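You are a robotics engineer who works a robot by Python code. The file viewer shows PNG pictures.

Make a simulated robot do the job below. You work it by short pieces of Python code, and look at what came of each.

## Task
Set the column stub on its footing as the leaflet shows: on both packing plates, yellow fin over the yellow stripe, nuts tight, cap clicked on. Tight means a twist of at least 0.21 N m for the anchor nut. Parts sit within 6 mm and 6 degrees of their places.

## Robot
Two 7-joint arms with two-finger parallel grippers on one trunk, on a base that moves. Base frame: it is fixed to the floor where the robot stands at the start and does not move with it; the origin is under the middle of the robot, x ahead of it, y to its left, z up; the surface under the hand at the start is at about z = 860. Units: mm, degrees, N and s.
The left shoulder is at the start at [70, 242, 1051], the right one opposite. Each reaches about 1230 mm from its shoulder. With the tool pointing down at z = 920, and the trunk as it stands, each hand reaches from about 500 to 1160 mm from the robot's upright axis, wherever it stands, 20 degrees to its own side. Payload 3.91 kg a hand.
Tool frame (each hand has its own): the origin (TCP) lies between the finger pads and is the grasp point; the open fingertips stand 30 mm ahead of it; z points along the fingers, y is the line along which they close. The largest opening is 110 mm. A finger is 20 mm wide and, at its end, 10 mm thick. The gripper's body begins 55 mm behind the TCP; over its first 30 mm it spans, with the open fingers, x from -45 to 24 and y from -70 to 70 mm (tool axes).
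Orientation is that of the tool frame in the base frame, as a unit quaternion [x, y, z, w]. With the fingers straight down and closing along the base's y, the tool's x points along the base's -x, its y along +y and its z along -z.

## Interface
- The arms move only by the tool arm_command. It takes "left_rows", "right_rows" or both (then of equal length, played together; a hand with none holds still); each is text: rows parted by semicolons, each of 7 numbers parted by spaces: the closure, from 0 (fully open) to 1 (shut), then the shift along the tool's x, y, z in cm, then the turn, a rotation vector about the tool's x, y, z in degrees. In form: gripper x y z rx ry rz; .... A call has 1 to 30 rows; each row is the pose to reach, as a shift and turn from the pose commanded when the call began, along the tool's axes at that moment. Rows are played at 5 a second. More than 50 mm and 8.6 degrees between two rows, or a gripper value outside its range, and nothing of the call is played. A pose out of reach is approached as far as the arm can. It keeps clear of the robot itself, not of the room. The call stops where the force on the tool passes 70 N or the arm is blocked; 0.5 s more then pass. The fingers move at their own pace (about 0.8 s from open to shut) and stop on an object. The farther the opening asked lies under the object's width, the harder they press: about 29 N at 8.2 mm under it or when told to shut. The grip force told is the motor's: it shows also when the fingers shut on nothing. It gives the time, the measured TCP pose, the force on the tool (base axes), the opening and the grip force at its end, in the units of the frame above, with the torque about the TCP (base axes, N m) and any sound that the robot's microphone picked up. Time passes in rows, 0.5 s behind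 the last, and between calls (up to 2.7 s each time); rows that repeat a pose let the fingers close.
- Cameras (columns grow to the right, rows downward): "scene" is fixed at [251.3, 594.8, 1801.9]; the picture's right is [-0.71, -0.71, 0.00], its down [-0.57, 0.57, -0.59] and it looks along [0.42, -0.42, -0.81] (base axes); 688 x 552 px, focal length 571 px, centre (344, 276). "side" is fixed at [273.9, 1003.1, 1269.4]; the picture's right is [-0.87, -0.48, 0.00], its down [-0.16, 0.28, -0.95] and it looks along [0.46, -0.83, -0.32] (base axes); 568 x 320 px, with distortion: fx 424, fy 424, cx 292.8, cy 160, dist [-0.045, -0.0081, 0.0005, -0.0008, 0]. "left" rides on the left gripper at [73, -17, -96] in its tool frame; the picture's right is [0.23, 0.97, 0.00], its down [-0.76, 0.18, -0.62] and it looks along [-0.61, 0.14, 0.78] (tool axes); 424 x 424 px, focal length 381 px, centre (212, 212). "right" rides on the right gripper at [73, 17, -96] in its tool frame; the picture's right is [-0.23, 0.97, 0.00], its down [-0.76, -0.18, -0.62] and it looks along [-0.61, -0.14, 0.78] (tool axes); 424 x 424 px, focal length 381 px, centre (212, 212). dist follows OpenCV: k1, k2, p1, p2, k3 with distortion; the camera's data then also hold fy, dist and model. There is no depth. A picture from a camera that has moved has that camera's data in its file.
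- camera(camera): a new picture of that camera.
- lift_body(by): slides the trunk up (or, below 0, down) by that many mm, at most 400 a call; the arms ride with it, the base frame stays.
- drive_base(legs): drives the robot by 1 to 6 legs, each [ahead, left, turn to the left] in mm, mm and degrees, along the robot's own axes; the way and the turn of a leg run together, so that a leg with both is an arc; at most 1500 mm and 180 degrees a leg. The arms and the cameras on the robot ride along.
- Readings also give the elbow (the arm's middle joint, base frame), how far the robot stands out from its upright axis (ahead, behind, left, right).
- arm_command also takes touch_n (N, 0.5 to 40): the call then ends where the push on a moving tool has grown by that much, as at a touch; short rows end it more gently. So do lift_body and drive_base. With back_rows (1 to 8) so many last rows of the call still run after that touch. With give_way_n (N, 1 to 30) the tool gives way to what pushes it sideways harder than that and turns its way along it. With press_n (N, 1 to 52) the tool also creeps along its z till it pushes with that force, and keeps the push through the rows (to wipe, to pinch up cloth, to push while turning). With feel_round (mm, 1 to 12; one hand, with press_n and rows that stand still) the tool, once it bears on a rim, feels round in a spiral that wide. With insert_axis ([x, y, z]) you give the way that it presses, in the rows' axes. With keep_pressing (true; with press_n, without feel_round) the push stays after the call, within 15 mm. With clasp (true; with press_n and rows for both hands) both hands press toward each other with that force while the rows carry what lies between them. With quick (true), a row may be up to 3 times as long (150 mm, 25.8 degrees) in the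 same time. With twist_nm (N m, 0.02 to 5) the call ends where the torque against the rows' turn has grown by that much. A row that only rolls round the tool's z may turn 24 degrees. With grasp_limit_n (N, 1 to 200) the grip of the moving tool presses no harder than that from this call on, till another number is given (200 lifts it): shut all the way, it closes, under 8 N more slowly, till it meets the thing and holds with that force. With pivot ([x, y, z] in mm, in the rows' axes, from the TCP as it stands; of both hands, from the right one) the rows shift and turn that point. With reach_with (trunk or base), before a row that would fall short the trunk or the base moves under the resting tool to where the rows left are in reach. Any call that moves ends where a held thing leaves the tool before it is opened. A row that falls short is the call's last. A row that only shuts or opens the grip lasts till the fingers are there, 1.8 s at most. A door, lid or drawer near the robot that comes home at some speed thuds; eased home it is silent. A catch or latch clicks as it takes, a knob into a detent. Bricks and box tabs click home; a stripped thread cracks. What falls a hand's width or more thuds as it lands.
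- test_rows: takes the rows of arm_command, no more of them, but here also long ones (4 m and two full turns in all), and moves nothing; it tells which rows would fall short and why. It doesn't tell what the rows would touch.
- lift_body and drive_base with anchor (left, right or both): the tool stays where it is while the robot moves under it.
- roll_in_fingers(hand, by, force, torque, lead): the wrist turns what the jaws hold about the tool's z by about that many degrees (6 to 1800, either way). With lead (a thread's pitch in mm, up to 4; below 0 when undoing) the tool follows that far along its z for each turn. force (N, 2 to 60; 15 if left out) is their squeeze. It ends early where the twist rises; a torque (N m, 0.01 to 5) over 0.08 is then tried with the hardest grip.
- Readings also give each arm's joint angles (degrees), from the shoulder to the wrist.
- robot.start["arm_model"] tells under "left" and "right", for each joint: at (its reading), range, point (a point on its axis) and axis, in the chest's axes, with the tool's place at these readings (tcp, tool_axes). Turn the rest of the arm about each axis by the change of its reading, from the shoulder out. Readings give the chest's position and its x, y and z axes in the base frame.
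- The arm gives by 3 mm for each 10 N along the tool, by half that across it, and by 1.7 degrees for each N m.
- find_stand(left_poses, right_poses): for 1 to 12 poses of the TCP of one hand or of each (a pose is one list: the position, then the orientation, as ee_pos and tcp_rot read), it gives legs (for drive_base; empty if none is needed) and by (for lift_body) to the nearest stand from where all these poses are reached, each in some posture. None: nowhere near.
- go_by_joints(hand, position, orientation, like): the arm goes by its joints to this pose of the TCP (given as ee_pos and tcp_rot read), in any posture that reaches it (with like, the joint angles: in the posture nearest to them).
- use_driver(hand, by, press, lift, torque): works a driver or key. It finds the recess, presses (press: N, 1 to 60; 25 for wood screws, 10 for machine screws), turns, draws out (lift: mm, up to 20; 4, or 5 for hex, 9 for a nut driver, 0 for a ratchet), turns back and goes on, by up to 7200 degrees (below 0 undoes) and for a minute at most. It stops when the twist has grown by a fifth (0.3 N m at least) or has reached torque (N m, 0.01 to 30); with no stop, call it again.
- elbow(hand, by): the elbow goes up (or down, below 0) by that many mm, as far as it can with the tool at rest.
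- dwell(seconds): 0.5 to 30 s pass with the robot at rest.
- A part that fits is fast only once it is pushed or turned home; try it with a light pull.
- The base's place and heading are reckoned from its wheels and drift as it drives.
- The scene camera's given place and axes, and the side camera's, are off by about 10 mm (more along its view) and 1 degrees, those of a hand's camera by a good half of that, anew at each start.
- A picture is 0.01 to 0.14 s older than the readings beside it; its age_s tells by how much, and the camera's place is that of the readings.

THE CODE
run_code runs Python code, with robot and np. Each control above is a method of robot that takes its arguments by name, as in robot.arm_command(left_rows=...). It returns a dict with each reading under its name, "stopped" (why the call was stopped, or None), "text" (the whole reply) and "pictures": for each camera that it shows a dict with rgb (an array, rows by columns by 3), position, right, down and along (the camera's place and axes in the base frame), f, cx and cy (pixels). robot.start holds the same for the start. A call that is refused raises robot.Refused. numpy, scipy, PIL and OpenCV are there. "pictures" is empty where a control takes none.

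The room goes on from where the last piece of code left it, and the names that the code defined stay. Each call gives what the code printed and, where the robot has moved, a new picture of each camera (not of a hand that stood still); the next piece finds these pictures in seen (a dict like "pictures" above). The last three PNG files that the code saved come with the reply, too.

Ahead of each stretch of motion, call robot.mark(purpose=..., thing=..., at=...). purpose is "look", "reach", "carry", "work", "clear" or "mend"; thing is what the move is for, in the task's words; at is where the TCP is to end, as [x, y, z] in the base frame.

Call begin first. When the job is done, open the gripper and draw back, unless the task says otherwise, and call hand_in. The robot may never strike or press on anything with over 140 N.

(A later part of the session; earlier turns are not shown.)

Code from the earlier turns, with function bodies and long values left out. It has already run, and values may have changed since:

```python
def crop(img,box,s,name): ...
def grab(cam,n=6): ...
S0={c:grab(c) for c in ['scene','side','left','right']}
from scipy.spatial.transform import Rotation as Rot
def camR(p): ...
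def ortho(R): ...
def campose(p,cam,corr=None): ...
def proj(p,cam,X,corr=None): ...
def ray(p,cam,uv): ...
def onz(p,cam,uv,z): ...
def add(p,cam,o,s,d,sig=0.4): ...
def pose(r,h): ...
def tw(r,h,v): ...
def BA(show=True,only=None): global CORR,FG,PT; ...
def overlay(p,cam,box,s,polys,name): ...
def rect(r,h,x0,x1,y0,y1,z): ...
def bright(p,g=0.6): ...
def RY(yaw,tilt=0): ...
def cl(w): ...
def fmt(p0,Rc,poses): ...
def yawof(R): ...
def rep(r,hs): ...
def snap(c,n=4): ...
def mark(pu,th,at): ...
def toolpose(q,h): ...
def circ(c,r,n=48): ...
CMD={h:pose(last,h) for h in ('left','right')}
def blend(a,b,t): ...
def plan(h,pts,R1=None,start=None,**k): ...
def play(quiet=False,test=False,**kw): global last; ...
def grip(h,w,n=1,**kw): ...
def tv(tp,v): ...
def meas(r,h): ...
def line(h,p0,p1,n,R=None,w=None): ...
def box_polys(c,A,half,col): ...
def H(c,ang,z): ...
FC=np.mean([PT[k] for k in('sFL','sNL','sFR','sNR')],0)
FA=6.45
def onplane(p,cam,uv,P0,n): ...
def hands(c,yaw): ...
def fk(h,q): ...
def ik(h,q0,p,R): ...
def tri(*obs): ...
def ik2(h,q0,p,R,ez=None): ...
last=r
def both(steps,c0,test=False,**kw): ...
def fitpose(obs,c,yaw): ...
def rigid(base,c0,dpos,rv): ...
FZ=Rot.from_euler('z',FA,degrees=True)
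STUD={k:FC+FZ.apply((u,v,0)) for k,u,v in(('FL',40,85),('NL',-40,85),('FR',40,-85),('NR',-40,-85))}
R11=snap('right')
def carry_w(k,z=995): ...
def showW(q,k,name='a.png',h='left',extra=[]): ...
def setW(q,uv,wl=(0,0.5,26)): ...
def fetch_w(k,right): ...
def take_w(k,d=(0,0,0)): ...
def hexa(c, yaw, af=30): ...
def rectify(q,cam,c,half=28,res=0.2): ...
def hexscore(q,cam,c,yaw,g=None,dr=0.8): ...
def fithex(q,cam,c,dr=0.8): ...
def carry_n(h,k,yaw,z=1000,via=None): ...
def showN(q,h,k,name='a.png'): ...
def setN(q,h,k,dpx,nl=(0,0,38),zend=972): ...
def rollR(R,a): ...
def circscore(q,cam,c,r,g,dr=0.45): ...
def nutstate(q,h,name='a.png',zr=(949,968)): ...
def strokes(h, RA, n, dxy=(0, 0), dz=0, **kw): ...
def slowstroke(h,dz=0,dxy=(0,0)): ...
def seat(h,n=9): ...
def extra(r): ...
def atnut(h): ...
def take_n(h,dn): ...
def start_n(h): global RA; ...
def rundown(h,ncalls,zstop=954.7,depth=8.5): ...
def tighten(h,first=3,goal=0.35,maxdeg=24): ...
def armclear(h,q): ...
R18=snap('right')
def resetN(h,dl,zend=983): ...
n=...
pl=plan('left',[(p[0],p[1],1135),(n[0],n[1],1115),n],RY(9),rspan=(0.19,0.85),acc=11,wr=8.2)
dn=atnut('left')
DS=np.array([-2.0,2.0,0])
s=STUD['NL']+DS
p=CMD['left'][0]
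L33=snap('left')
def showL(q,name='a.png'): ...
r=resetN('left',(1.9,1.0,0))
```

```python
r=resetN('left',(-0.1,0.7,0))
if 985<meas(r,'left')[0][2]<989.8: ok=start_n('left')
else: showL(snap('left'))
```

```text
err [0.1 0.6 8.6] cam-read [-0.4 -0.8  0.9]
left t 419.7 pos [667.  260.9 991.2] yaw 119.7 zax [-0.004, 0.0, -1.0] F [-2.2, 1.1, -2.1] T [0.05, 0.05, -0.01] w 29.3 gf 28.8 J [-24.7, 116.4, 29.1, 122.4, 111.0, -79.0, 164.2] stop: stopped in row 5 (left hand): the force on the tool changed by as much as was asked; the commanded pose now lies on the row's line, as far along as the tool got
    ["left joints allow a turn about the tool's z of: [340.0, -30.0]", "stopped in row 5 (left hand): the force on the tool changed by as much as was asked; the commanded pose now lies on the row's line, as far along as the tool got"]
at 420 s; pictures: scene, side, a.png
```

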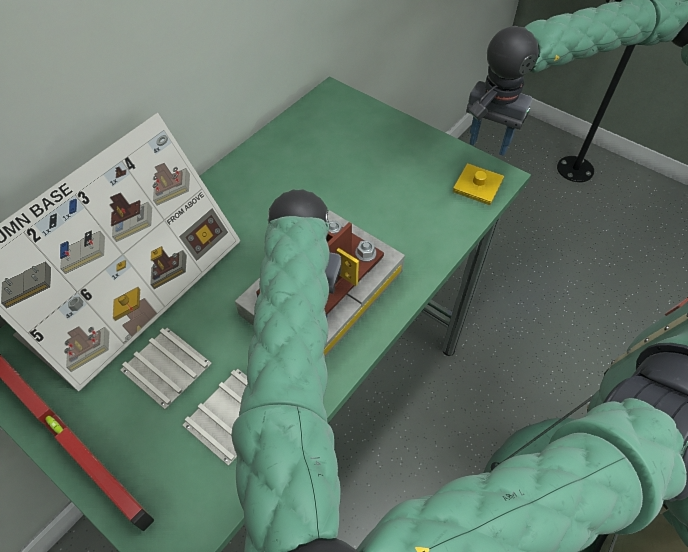

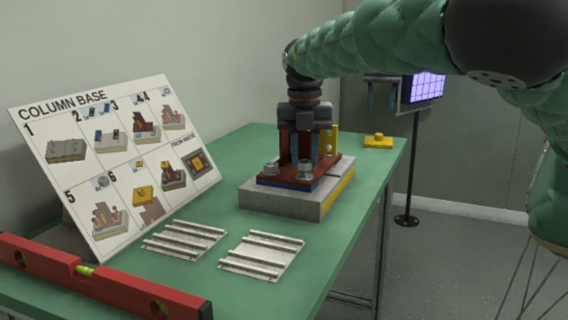

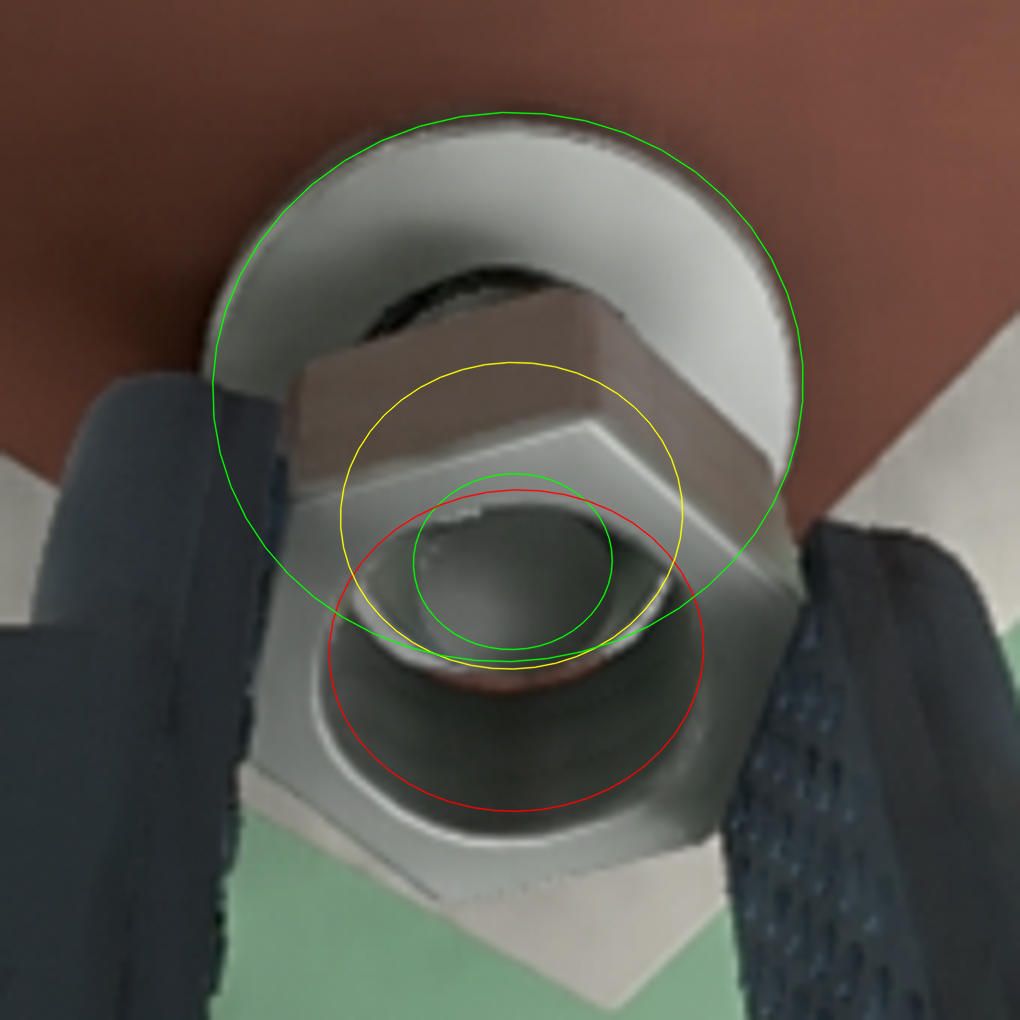

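```python
def resetN(h,dl,zend=984,tn=8):
    R=CMD[h][1]; d=R.apply(dl); d[2]=0; p=CMD[h][0]+d
    r=play(touch_n=tn,**{h:[(1,p,R)]+line(h,p,(p[0],p[1],zend),6,R)})
    CMD[h]=(np.array([p[0],p[1],CMD[h][0][2]]),R); return r
r=resetN('left',(-1.0,0.4,0))
L34=snap('left'); showL(L34,'c.png'); nutstate(L34,'left',zr=(960,972))
```

```text
err [0.9 0.2 3.7] cam-read [ 1.1  0.2 -0.9]
left t 421.6 pos [666.2 260.7 988.2] yaw 119.7 zax [-0.004, -0.002, -1.0] F [-2.9, 1.5, -0.6] T [-0.01, 0.09, 0.05] w 29.3 gf 28.5 J [-24.8, 116.2, 28.8, 122.6, 110.8, -78.7, 164.2] stop: stopped in row 7 (left hand): the force on the tool changed by as much as was asked; the commanded pose now lies on the row's line, as far along as the tool got
    ["left joints allow a turn about the tool's z of: [340.0, -20.0]", "stopped in row 7 (left hand): the force on the tool changed by as much as was asked; the commanded pose now lies on the row's line, as far along as the tool got"]
   stud-tool [-1.   0.1] tool z 987.3 nut top 965.8 depth 8.5 dyaw 1
at 422 s; pictures: scene, left, side, c.png, a.png
```

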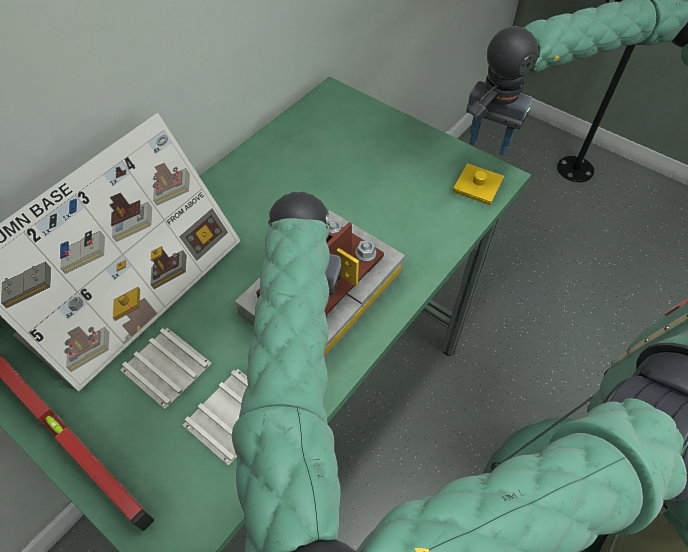

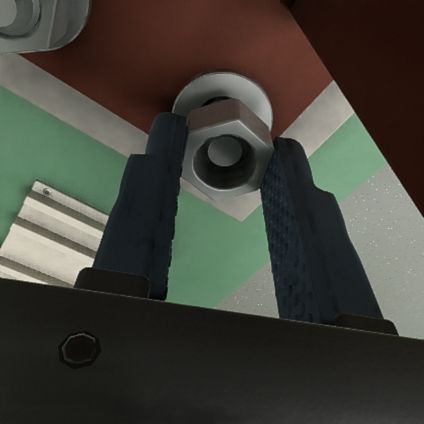

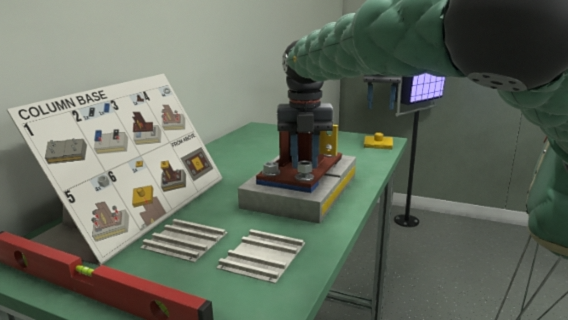

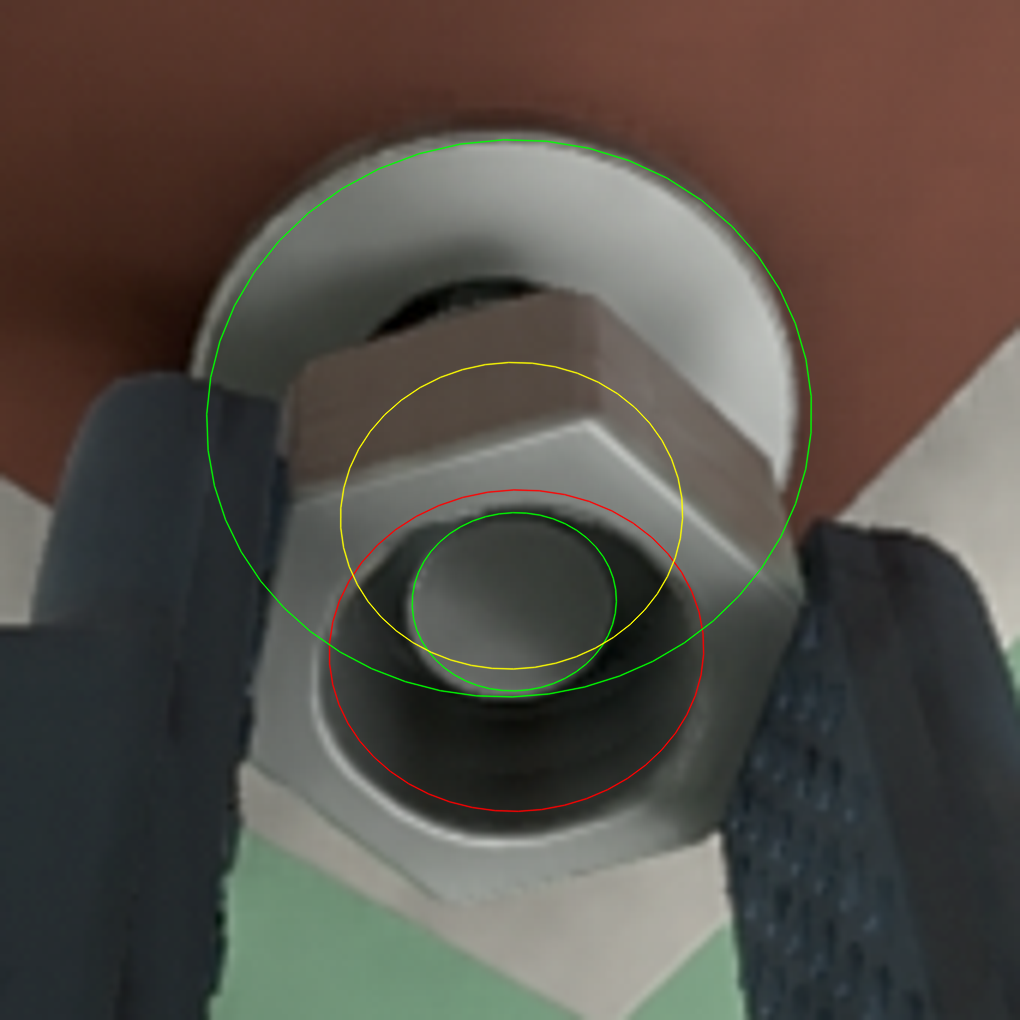

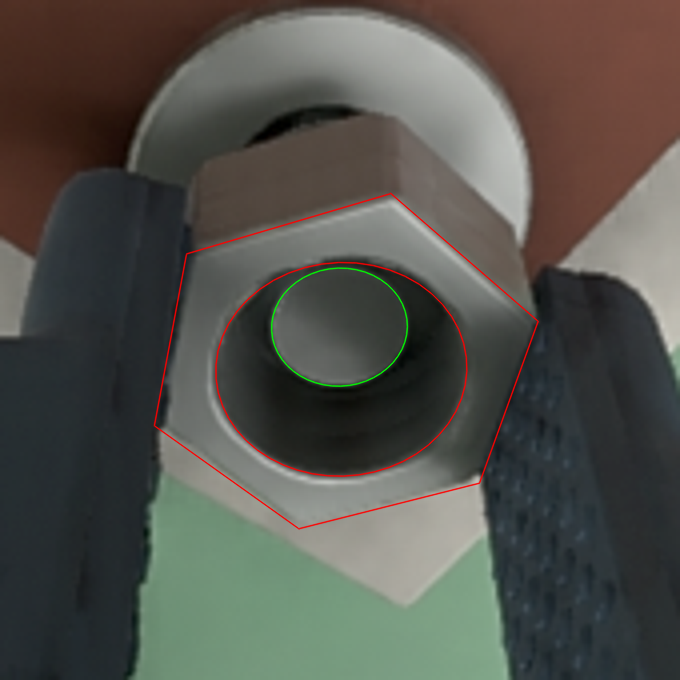

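```python
if start_n('left') and nutstate(snap('left',2),'left')[1]<964.6:
    if rundown('left',8): seat('left',5)
```

```text
stud-tool [-1.   0.1] tool z 987.3 nut top 965.8 depth 8.5 dyaw 1
  err [ 0.4  0.2 -0.4] cam-read [ 0.4  0.4 -0.9]
left t 423.3 pos [666.1 260.6 987.8] yaw 59.9 zax [-0.004, 0.002, -1.0] F [-3.2, 1.1, 4.0] T [0.06, 0.03, 0.05] w 29.3 gf 29.0 J [-27.7, 114.3, 32.9, 122.6, 109.2, -81.0, 105.3] stop: None
    ["left joints allow a turn about the tool's z of: [280.0, -80.0]"]
  err [ 0.7 -0.8 -1.6] cam-read [ 0.3 -0.3 -0.6]
left t 432.5 pos [666.1 260.1 985.8] yaw 60.3 zax [-0.001, -0.003, -1.0] F [-5.1, -2.6, 4.3] T [0.04, 0.02, 0.05] w 29.4 gf 28.8 J [-23.0, 117.8, 25.8, 122.7, 111.8, -76.5, 103.9] stop: None
    ["left joints allow a turn about the tool's z of: [280.0, -80.0]"]
   stud-tool [-0.2  1. ] tool z 985.2 nut top 963.9 depth 8.7 dyaw 3
   stud-tool [-0.2  1. ] tool z 985.2 nut top 963.9 depth 8.7 dyaw 3
   stud-tool [-0.2  1. ] tool z 985.2 nut top 963.9 depth 8.7 dyaw 3
t 440.6 pos [666.5, 261.4, 983.8] F [-2.1, -0.5, 0.4] T [0.01, -0.03, 0.01] w 29.4 yaw 60.0 []
   stud-tool [-0.6  0.6] tool z 983.7 nut top 962.6 depth 8.9 dyaw 0
t 448.7 pos [667.3, 261.6, 983.2] F [1.4, 3.5, -0.3] T [0.07, -0.12, 0.05] w 29.4 yaw 59.6 []
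   stud-tool [-0.4  1.1] tool z 983.2 nut top 961.3 depth 8.1 dyaw 0
t 456.5 pos [666.9, 260.7, 982.0] F [-0.3, -1.2, 1.5] T [0.05, 0.0, 0.05] w 29.4 yaw 60.0 []
   stud-tool [-0.1  1.8] tool z 982.3 nut top 960.2 depth 7.9 dyaw -1
t 464.4 pos [666.4, 262.9, 979.5] F [-2.5, -0.5, -0.9] T [0.08, 0.01, 0.03] w 29.4 yaw 59.8 []
   stud-tool [-0.4  1.2] tool z 979.6 nut top 958.8 depth 9.2 dyaw 1
t 472.7 pos [666.2, 262.7, 979.2] F [0.2, 4.3, 0.7] T [0.08, -0.03, 0.02] w 29.4 yaw 60.3 []
   stud-tool [-0.2  1.2] tool z 979.2 nut top 957.6 depth 8.4 dyaw 1
t 482.0 pos [666.8, 260.3, 977.6] F [-1.6, -2.2, 0.5] T [0.01, -0.01, 0.03] w 29.4 yaw 59.6 []
   stud-tool [-0.1  1.7] tool z 978.2 nut top 956.7 depth 8.5 dyaw -1
t 489.8 pos [666.3, 260.7, 976.2] F [2.8, 3.6, -0.5] T [0.08, 0.01, 0.07] w 29.3 yaw 59.7 []
   stud-tool [-0.6  0.1] tool z 975.0 nut top 955.2 depth 10.2 dyaw 1
t 498.1 pos [666.3, 261.9, 975.5] F [-0.8, -1.5, -0.3] T [-0.05, -0.11, 0.0] w 29.4 yaw 59.9 []
   stud-tool [-0.3  1.2] tool z 975.8 nut top 954.2 depth 8.4 dyaw 1
t 501.5 pos [666.5, 262.2, 975.3] F [-1.0, 4.6, 0.0] T [-0.02, -0.06, 0.0] w 29.3 yaw 60.0
   stud-tool [-0.5  1.1] tool z 975.6 nut top 953.8 depth 8.2 dyaw 0
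t 506.0 pos [666.4, 261.8, 974.6] F [0.7, 3.4, 0.9] T [-0.06, -0.12, 0.07] w 29.3 yaw 59.7
   stud-tool [-0.7  0.2] tool z 974.0 nut top 953.5 depth 9.5 dyaw 0
left t 508.8 pos [666.1 261.7 974.8] yaw 109.5 zax [-0.003, -0.0, -1.0] F [0.6, 2.3, 0.0] T [0.06, -0.07, -0.35] w 29.4 gf 29.5 J [-21.8, 119.7, 22.3, 123.1, 112.1, -73.5, 152.5] stop: stopped in row 8 (left hand): the torque grew by the amount asked; the commanded pose is now the measured one
    ["left joints allow a turn about the tool's z of: [330.0, -30.0]", 'stopped in row 8 (left hand): the torque grew by the amount asked; the commanded pose is now the measured one']
t 508.8 pos [666.1, 261.7, 974.8] F [0.6, 2.3, 0.0] T [0.06, -0.07, -0.35] w 29.4 yaw 109.5
   stud-tool [-2.3  2. ] tool z 975.8 nut top 951.6 depth 5.8 dyaw 2
at 509 s; pictures: scene, left, side, b.png, a.png
```

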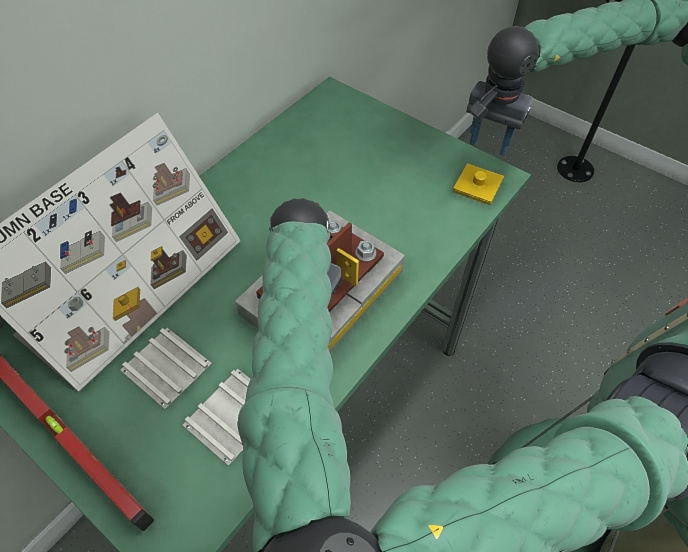

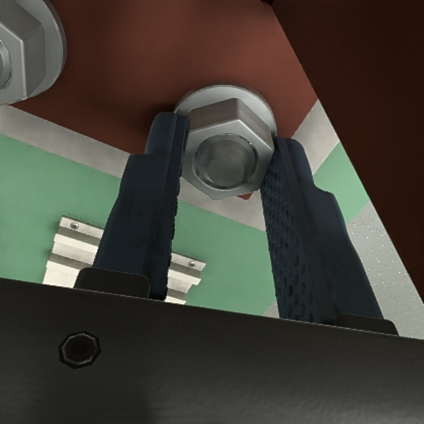

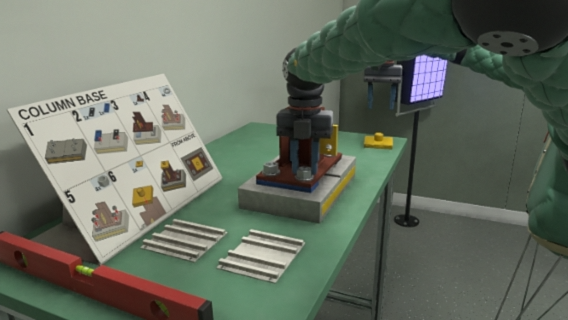

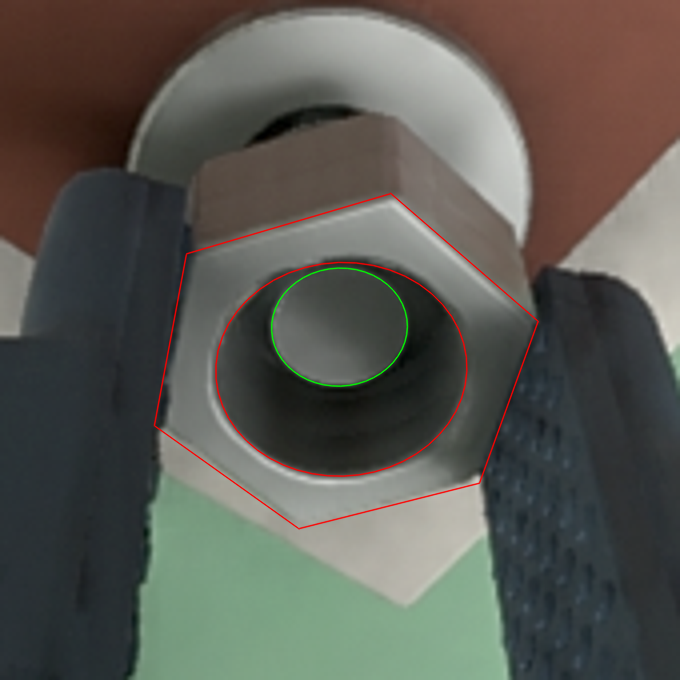

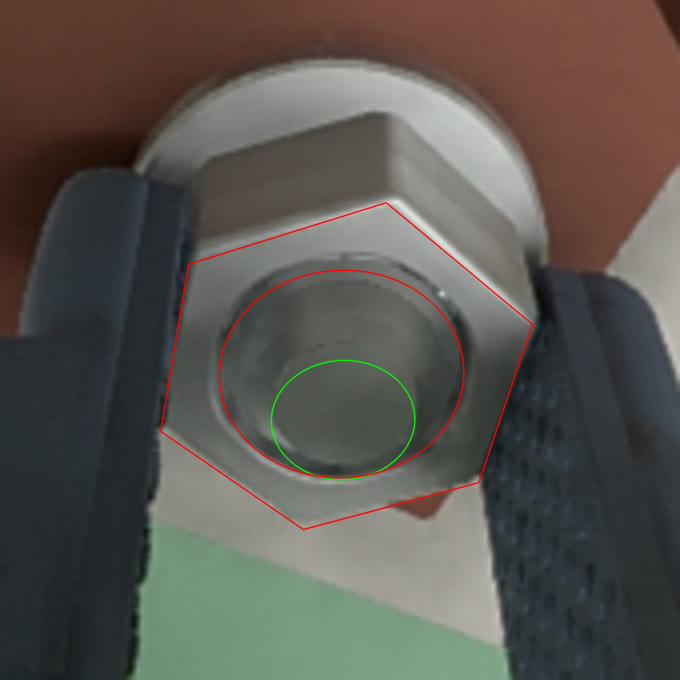

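```python
r=tighten('left',3)
if r['left_wrist_torque'][2]>=0.35:
    mark('clear','anchor nut',(600,520,1130)); grip('left',46); CMD['left']=meas(last,'left')
R19=snap('right')
cs=[onz(R18,'right',np.array(uv)/4+(60,0),874.7) for uv in [(229,21),(446,603),(955,484),(982,445),(932,5)]]
print(np.array(cs)); 
for a,b in((0,1),(1,2),(3,4)):
    d=cs[b]-cs[a]; print(np.linalg.norm(d),np.degrees(np.arctan2(d[1],d[0])))
u=(cs[1]-cs[0])/np.linalg.norm(cs[1]-cs[0]); nn=np.array([-u[1],u[0],0]); print('width',(cs[3]-cs[0])@nn,(cs[4]-cs[0])@nn)
capc=(cs[0]+cs[1])/2+nn*((cs[3]-cs[0])@nn)/2; print(capc)
k=[onz(R18,'right',np.array(uv)/4+(60,0),z) for uv,z in [((643,323),897),((537,318),895),((749,308),895)]]; print(k,np.linalg.norm(k[2]-k[1]))
print(toolpose(R18,'right')[0],toolpose(R19,'right')[0],last['right_ee_pos'],CMD['right'][0])
crop(bright(R11,.7)['rgb'],(45,140,200,275),7,'a.png'); crop(bright(S0['side'],.8)['rgb'],(355,122,403,156),20,'b.png')
```

```text
3 T [0.04, -0.01, 0.59] F [-0.1, 2.4, -0.9] w 29.4 yaw 108.0 []
  err [ 0.8 -0.3 -1.8] cam-read [ 0.3 -1.9 -0.1]
left t 510.3 pos [665.8 261.9 974.9] yaw 106.8 zax [-0.003, -0.0, -1.0] F [0.0, 0.1, 0.7] T [-0.01, 0.01, 0.04] w 46.6 gf 0.0 J [-21.9, 119.5, 22.6, 123.1, 112.1, -73.7, 150.1] stop: None
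    ["left joints allow a turn about the tool's z of: [320.0, -40.0]"]
[[ 622.7 -235.5  874.7]
 [ 649.4 -319.8  874.7]
 [ 729.  -294.7  874.7]
 [ 731.9 -288.1  874.7]
 [ 713.2 -229.1  874.7]]
88.43335868354826 -72.4148931870067
83.45735367924982 17.5488186228826
61.88135347588398 107.53726246687286
width 88.20234369325539 88.25401717732674
[ 678.1 -264.4  874.7]
[array([ 677.9, -264. ,  897. ]), array([ 663.9, -264.8,  895. ]), array([ 691.7, -262.1,  895. ])] 27.917158644348344
[ 677.1 -263.3 1009. ] [ 676.1 -262.4 1009.9] [675.8, -263.8, 1008.8] [ 675.6 -264.8 1009.8]
at 510 s; pictures: scene, left, side, a.png, b.png
```

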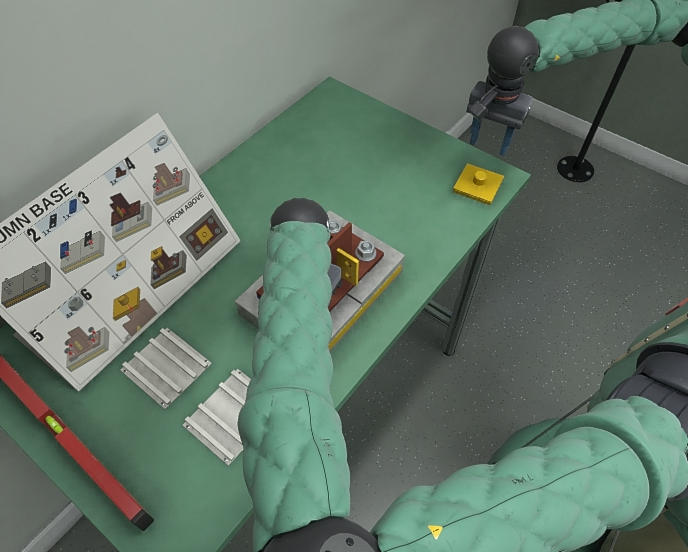

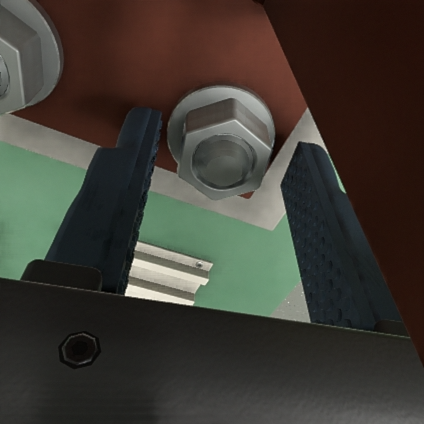

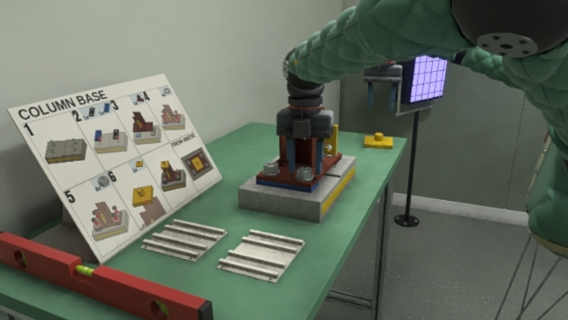

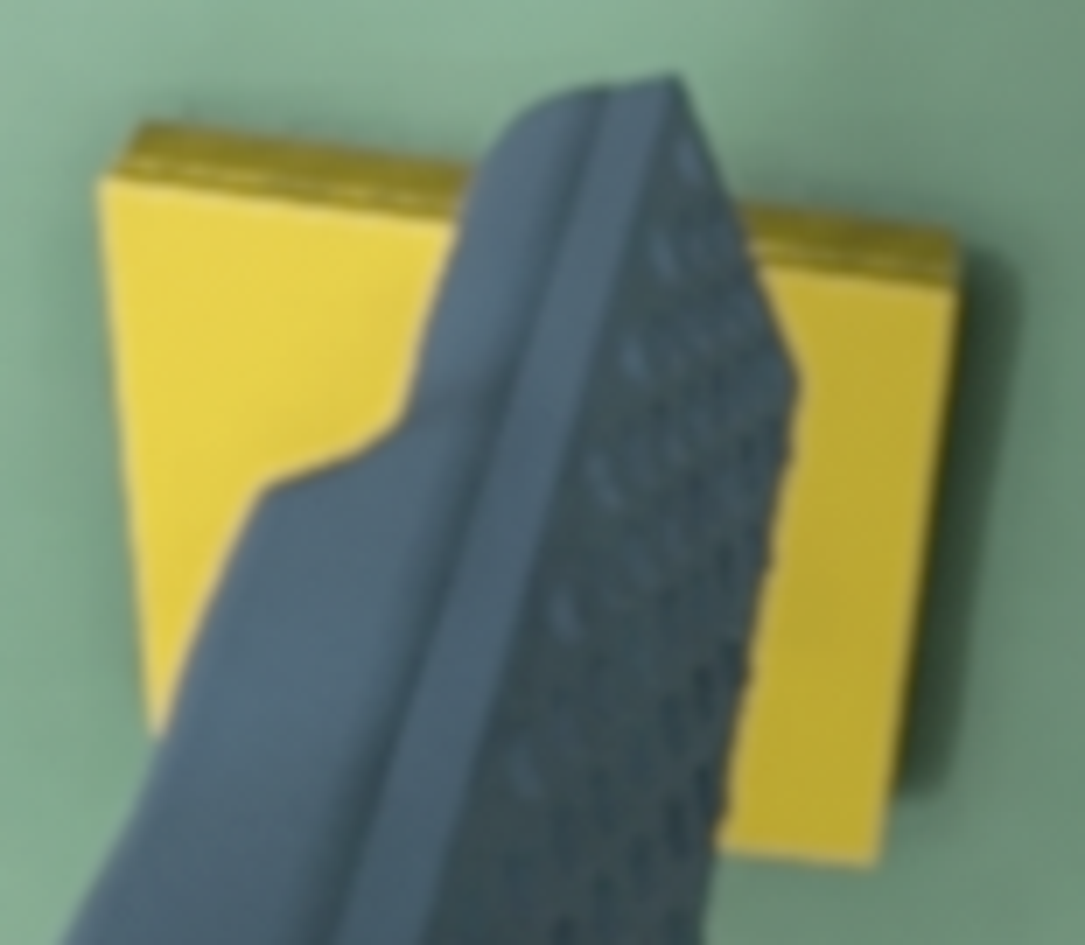

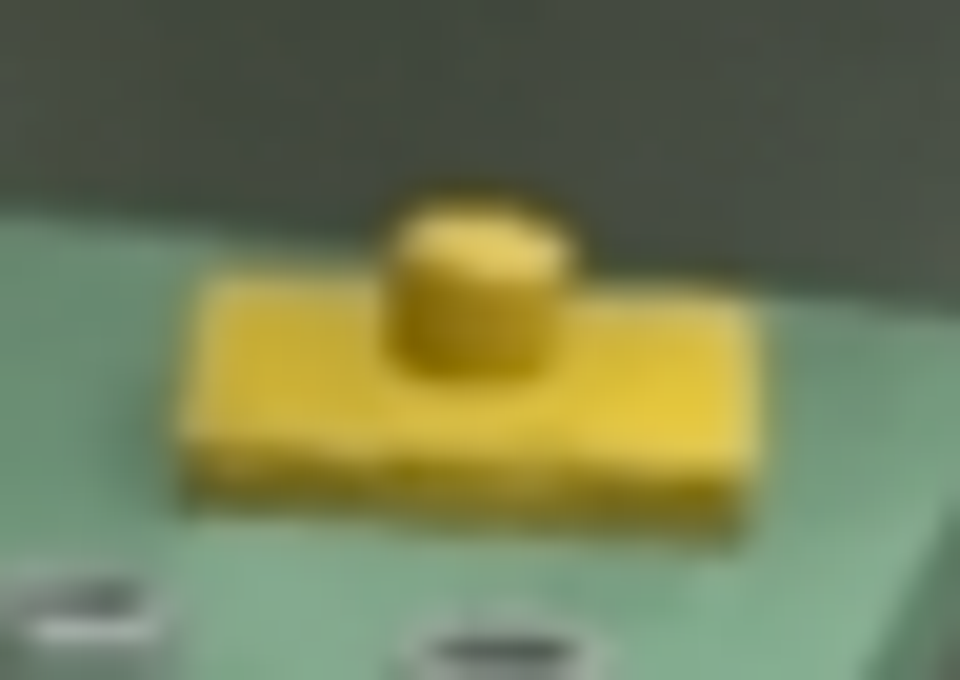

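```python
p=CMD['left'][0]; CMD['right']=blend(CMD['right'],blend(toolpose(R18,'right'),meas(last,'right'),0.6),0.7)
plL=plan('left',[(p[0],p[1],1070),(740,480,1130)],RY(70),w=100,rad=35,rspan=(0.35,1),gspan=(0.45,1))
g=np.array([677.5,-264.3,907.5])
plR=plan('right',[g],RY(-72.45),w=46,acc=8)
play(left=plL,right=plR,test=True); mark('reach','cap',g); play(left=plL,right=plR)
R20=snap('right'); C17=snap('scene',8); D17=snap('side',8)
def sq(c,yaw,a=44.1): return np.array(c)+Rot.from_euler('z',yaw,degrees=True).apply([(a,a,0),(-a,a,0),(-a,-a,0),(a,-a,0)])
tp=toolpose(R20,'right')
overlay(R20,'right',(0,0,424,330),3,[(sq((tp[0][0],tp[0][1],874.7),yawof(tp[1])),(255,0,0)),(circ((tp[0][0],tp[0][1],895),14),(255,0,0))],'a.png')
overlay(bright(C17),'scene',(270,190,370,270),12,[(H(FC,FA+90,1062),(255,255,0))],'b.png')
overlay(bright(D17),'side',(265,90,345,140),14,[(H(FC,FA+90,1062),(255,255,0))],'c.png')
```

```text
11 every row is in reach
  err [-0.7 -0.1 -0.4] cam-read [-0.2 -1.4 -0.3]
  err [-0.3 -0.8  0.8] cam-read [0.1 2.4 0.8]
left t 513.8 pos [ 739.4  480.6 1129.8] yaw 70.2 zax [0.001, -0.004, -1.0] F [0.4, 0.1, -0.5] T [0.03, 0.0, 0.0] w 100.1 gf 0.2 J [-17.0, 113.7, 26.8, 95.0, 113.3, -95.2, 87.3] stop: None
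right t 513.8 pos [ 677.1 -266.3  907.9] yaw -72.6 zax [-0.001, -0.002, -1.0] F [0.4, -0.8, 0.2] T [0.03, 0.0, -0.01] w 46.4 gf 0.1 J [94.7, 44.4, -89.1, 122.4, -85.3, 91.6, -31.3] stop: None
    ["left joints allow a turn about the tool's z of: [260.0, -100.0]", "right joints allow a turn about the tool's z of: [200.0, -140.0]"]
at 514 s; pictures: scene, right, left, side, a.png, b.png, c.png
```

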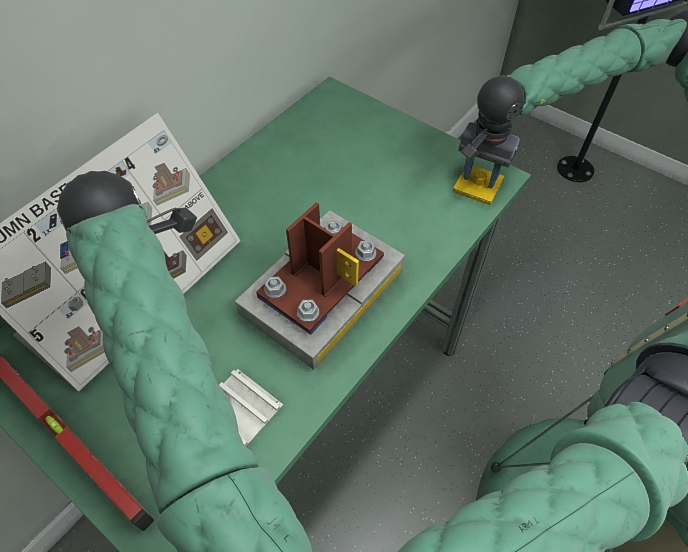

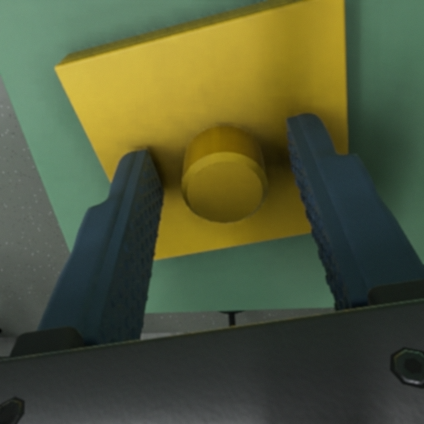

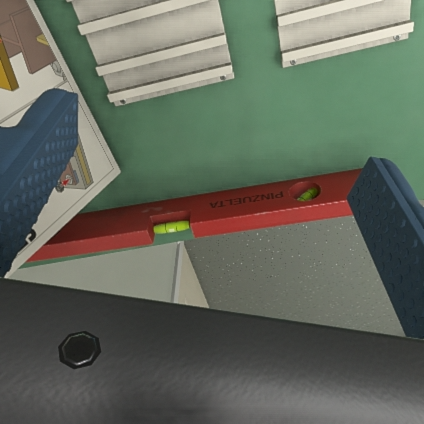

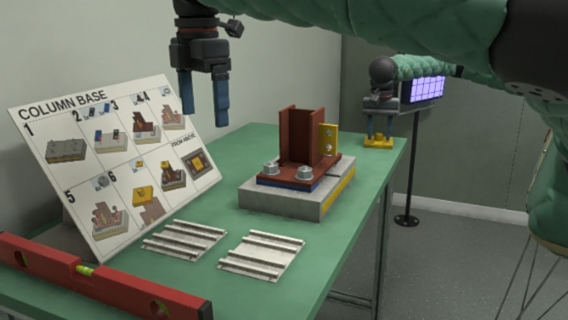

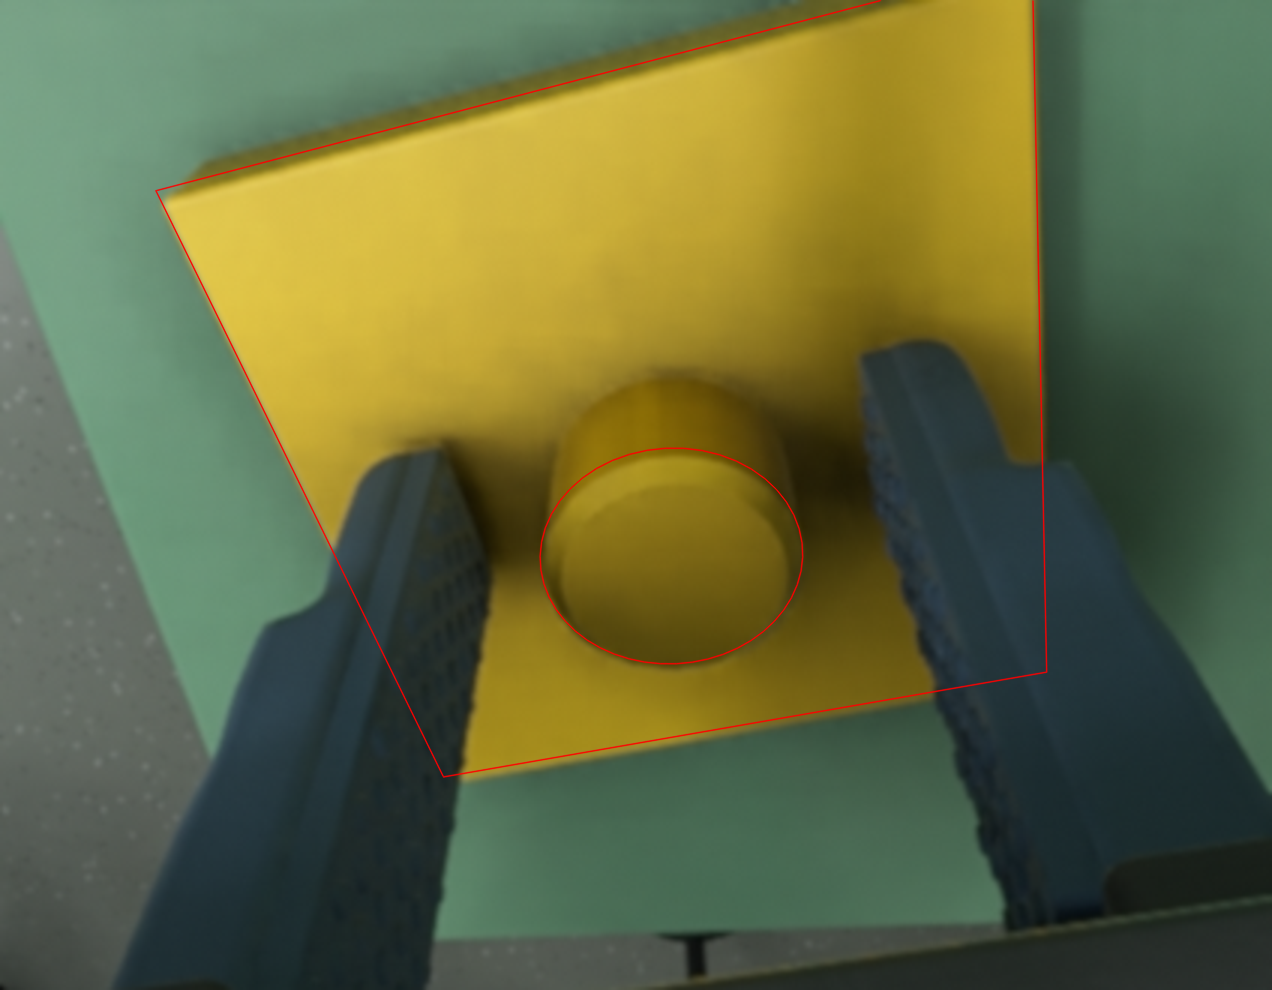

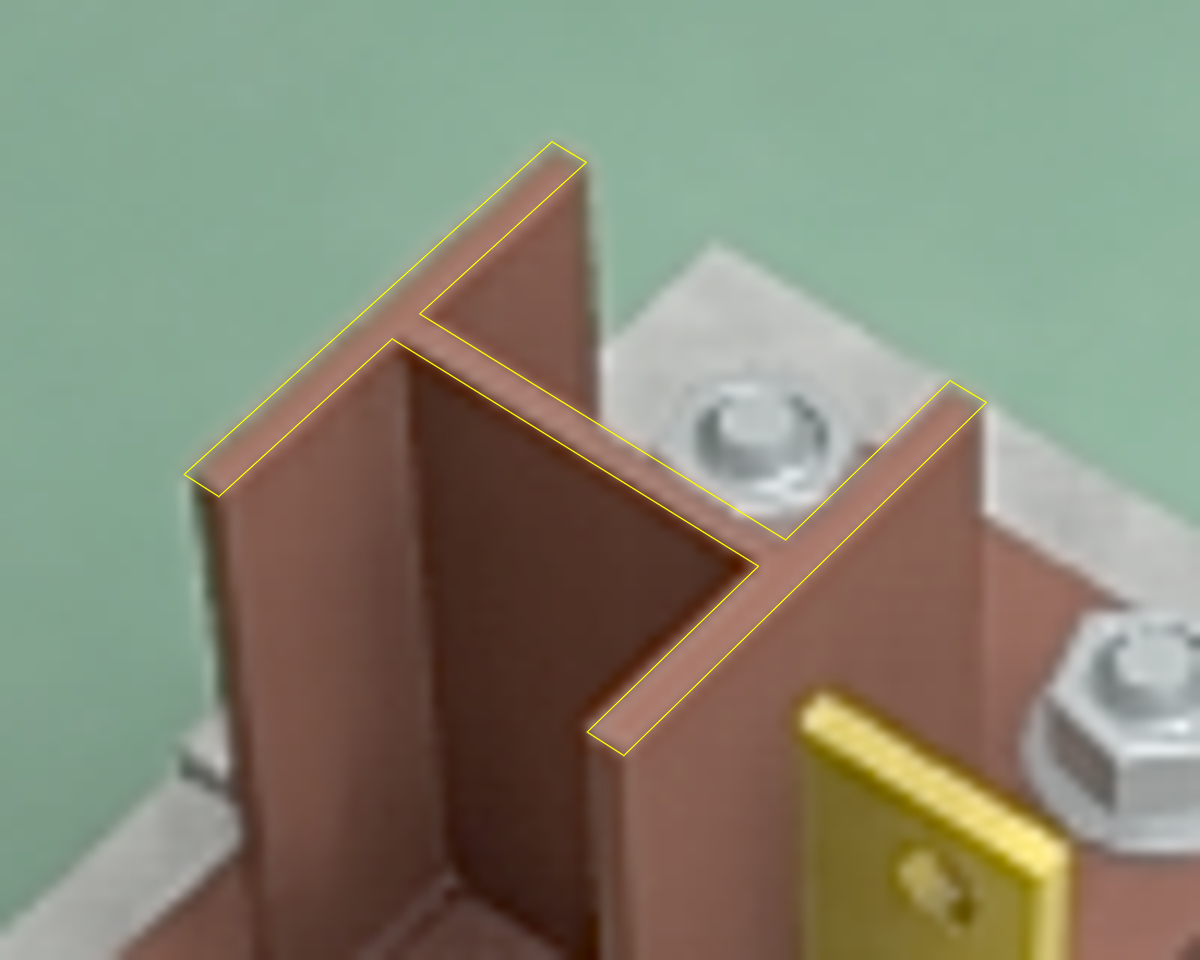

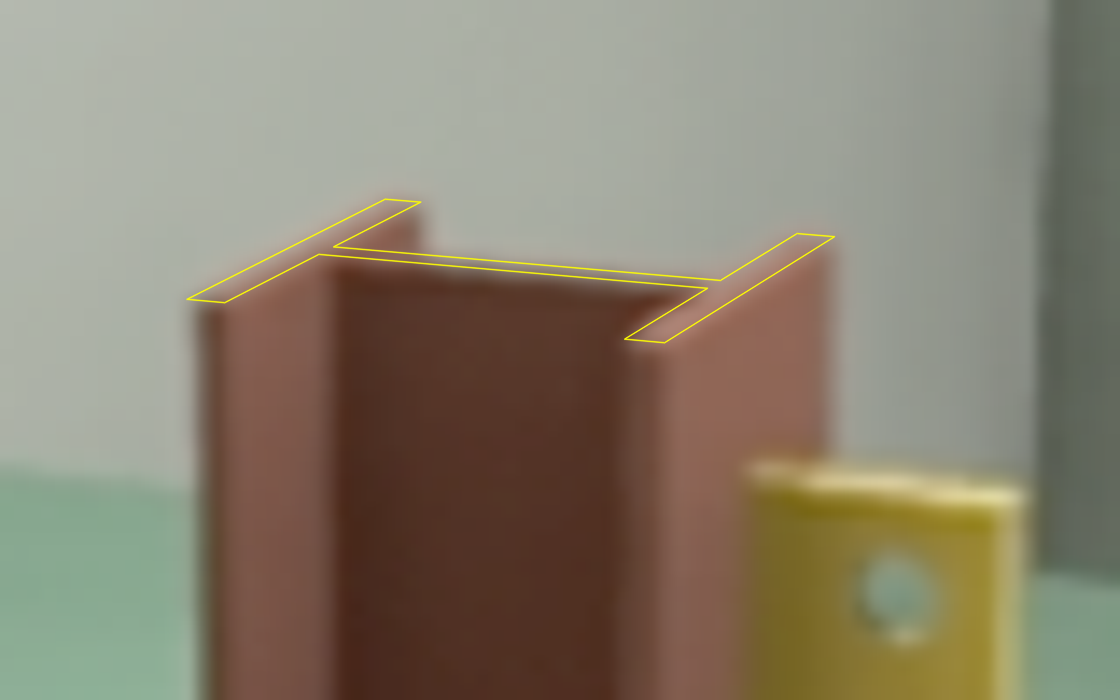

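```python
p=CMD['right'][0]+(0.2,-0.6,-1.2); R=CMD['right'][1]
play(right=[(cl(38),p,R),(1,p,R)])
R21=snap('right')
ct=np.array([716.8,181.6,1113.5])
pl=plan('right',[p+(0,0,70),(700,0,1160),(ct[0],ct[1],1160),ct],RY(-83.55),rad=45,acc=11)
play(right=pl,test=True); mark('carry','cap',(ct[0],ct[1],1099)); play(right=pl)
R22=snap('right'); C18=snap('scene',8); D18=snap('side',8); tp=toolpose(R22,'right')
overlay(R22,'right',(0,0,424,330),3,[(tv(tp,sq((0,0,32.5),0)),(255,0,0)),(FC+(-1,2.2,0)+FZ.apply([(64,110,-26.2),(-64,110,-26.2),(-64,-110,-26.2),(64,-110,-26.2)]),(0,255,255))],'a.png')
zc=meas(last,'right')[0][2]-32.5
pol=[(sq((FC[0],FC[1],zc),FA),(255,0,0)),(sq((FC[0],FC[1],zc-13),FA),(0,0,255))]
overlay(bright(C18,.8),'scene',(270,175,370,255),12,pol,'b.png'); overlay(bright(D18,.8),'side',(265,80,345,130),14,pol,'c.png')
```

```text
err [-0.7 -0.8 -0.3] cam-read [0.  0.1 1. ]
right t 514.9 pos [ 676.9 -265.9  905.7] yaw -72.4 zax [0.001, 0.002, -1.0] F [0.2, 0.6, -0.5] T [-0.06, 0.0, 0.0] w 26.8 gf 29.4 J [94.5, 44.5, -89.0, 122.5, -85.5, 91.4, -31.2] stop: None
    ["right joints allow a turn about the tool's z of: [200.0, -140.0]"]
18 every row is in reach
  err [-1.8 -0.3 -0.9] cam-read [ 1.   1.3 -2.5]
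right t 519.1 pos [ 714.5  180.6 1113.8] yaw -83.4 zax [0.0, 0.0, -1.0] F [-0.7, 0.1, -0.6] T [-0.02, -0.01, -0.02] w 26.8 gf 29.2 J [109.6, -4.8, -83.9, 79.2, -71.9, 97.4, -12.3] stop: None
    ["right joints allow a turn about the tool's z of: [200.0, -160.0]"]
at 519 s; pictures: scene, right, side, a.png, b.png, c.png
```

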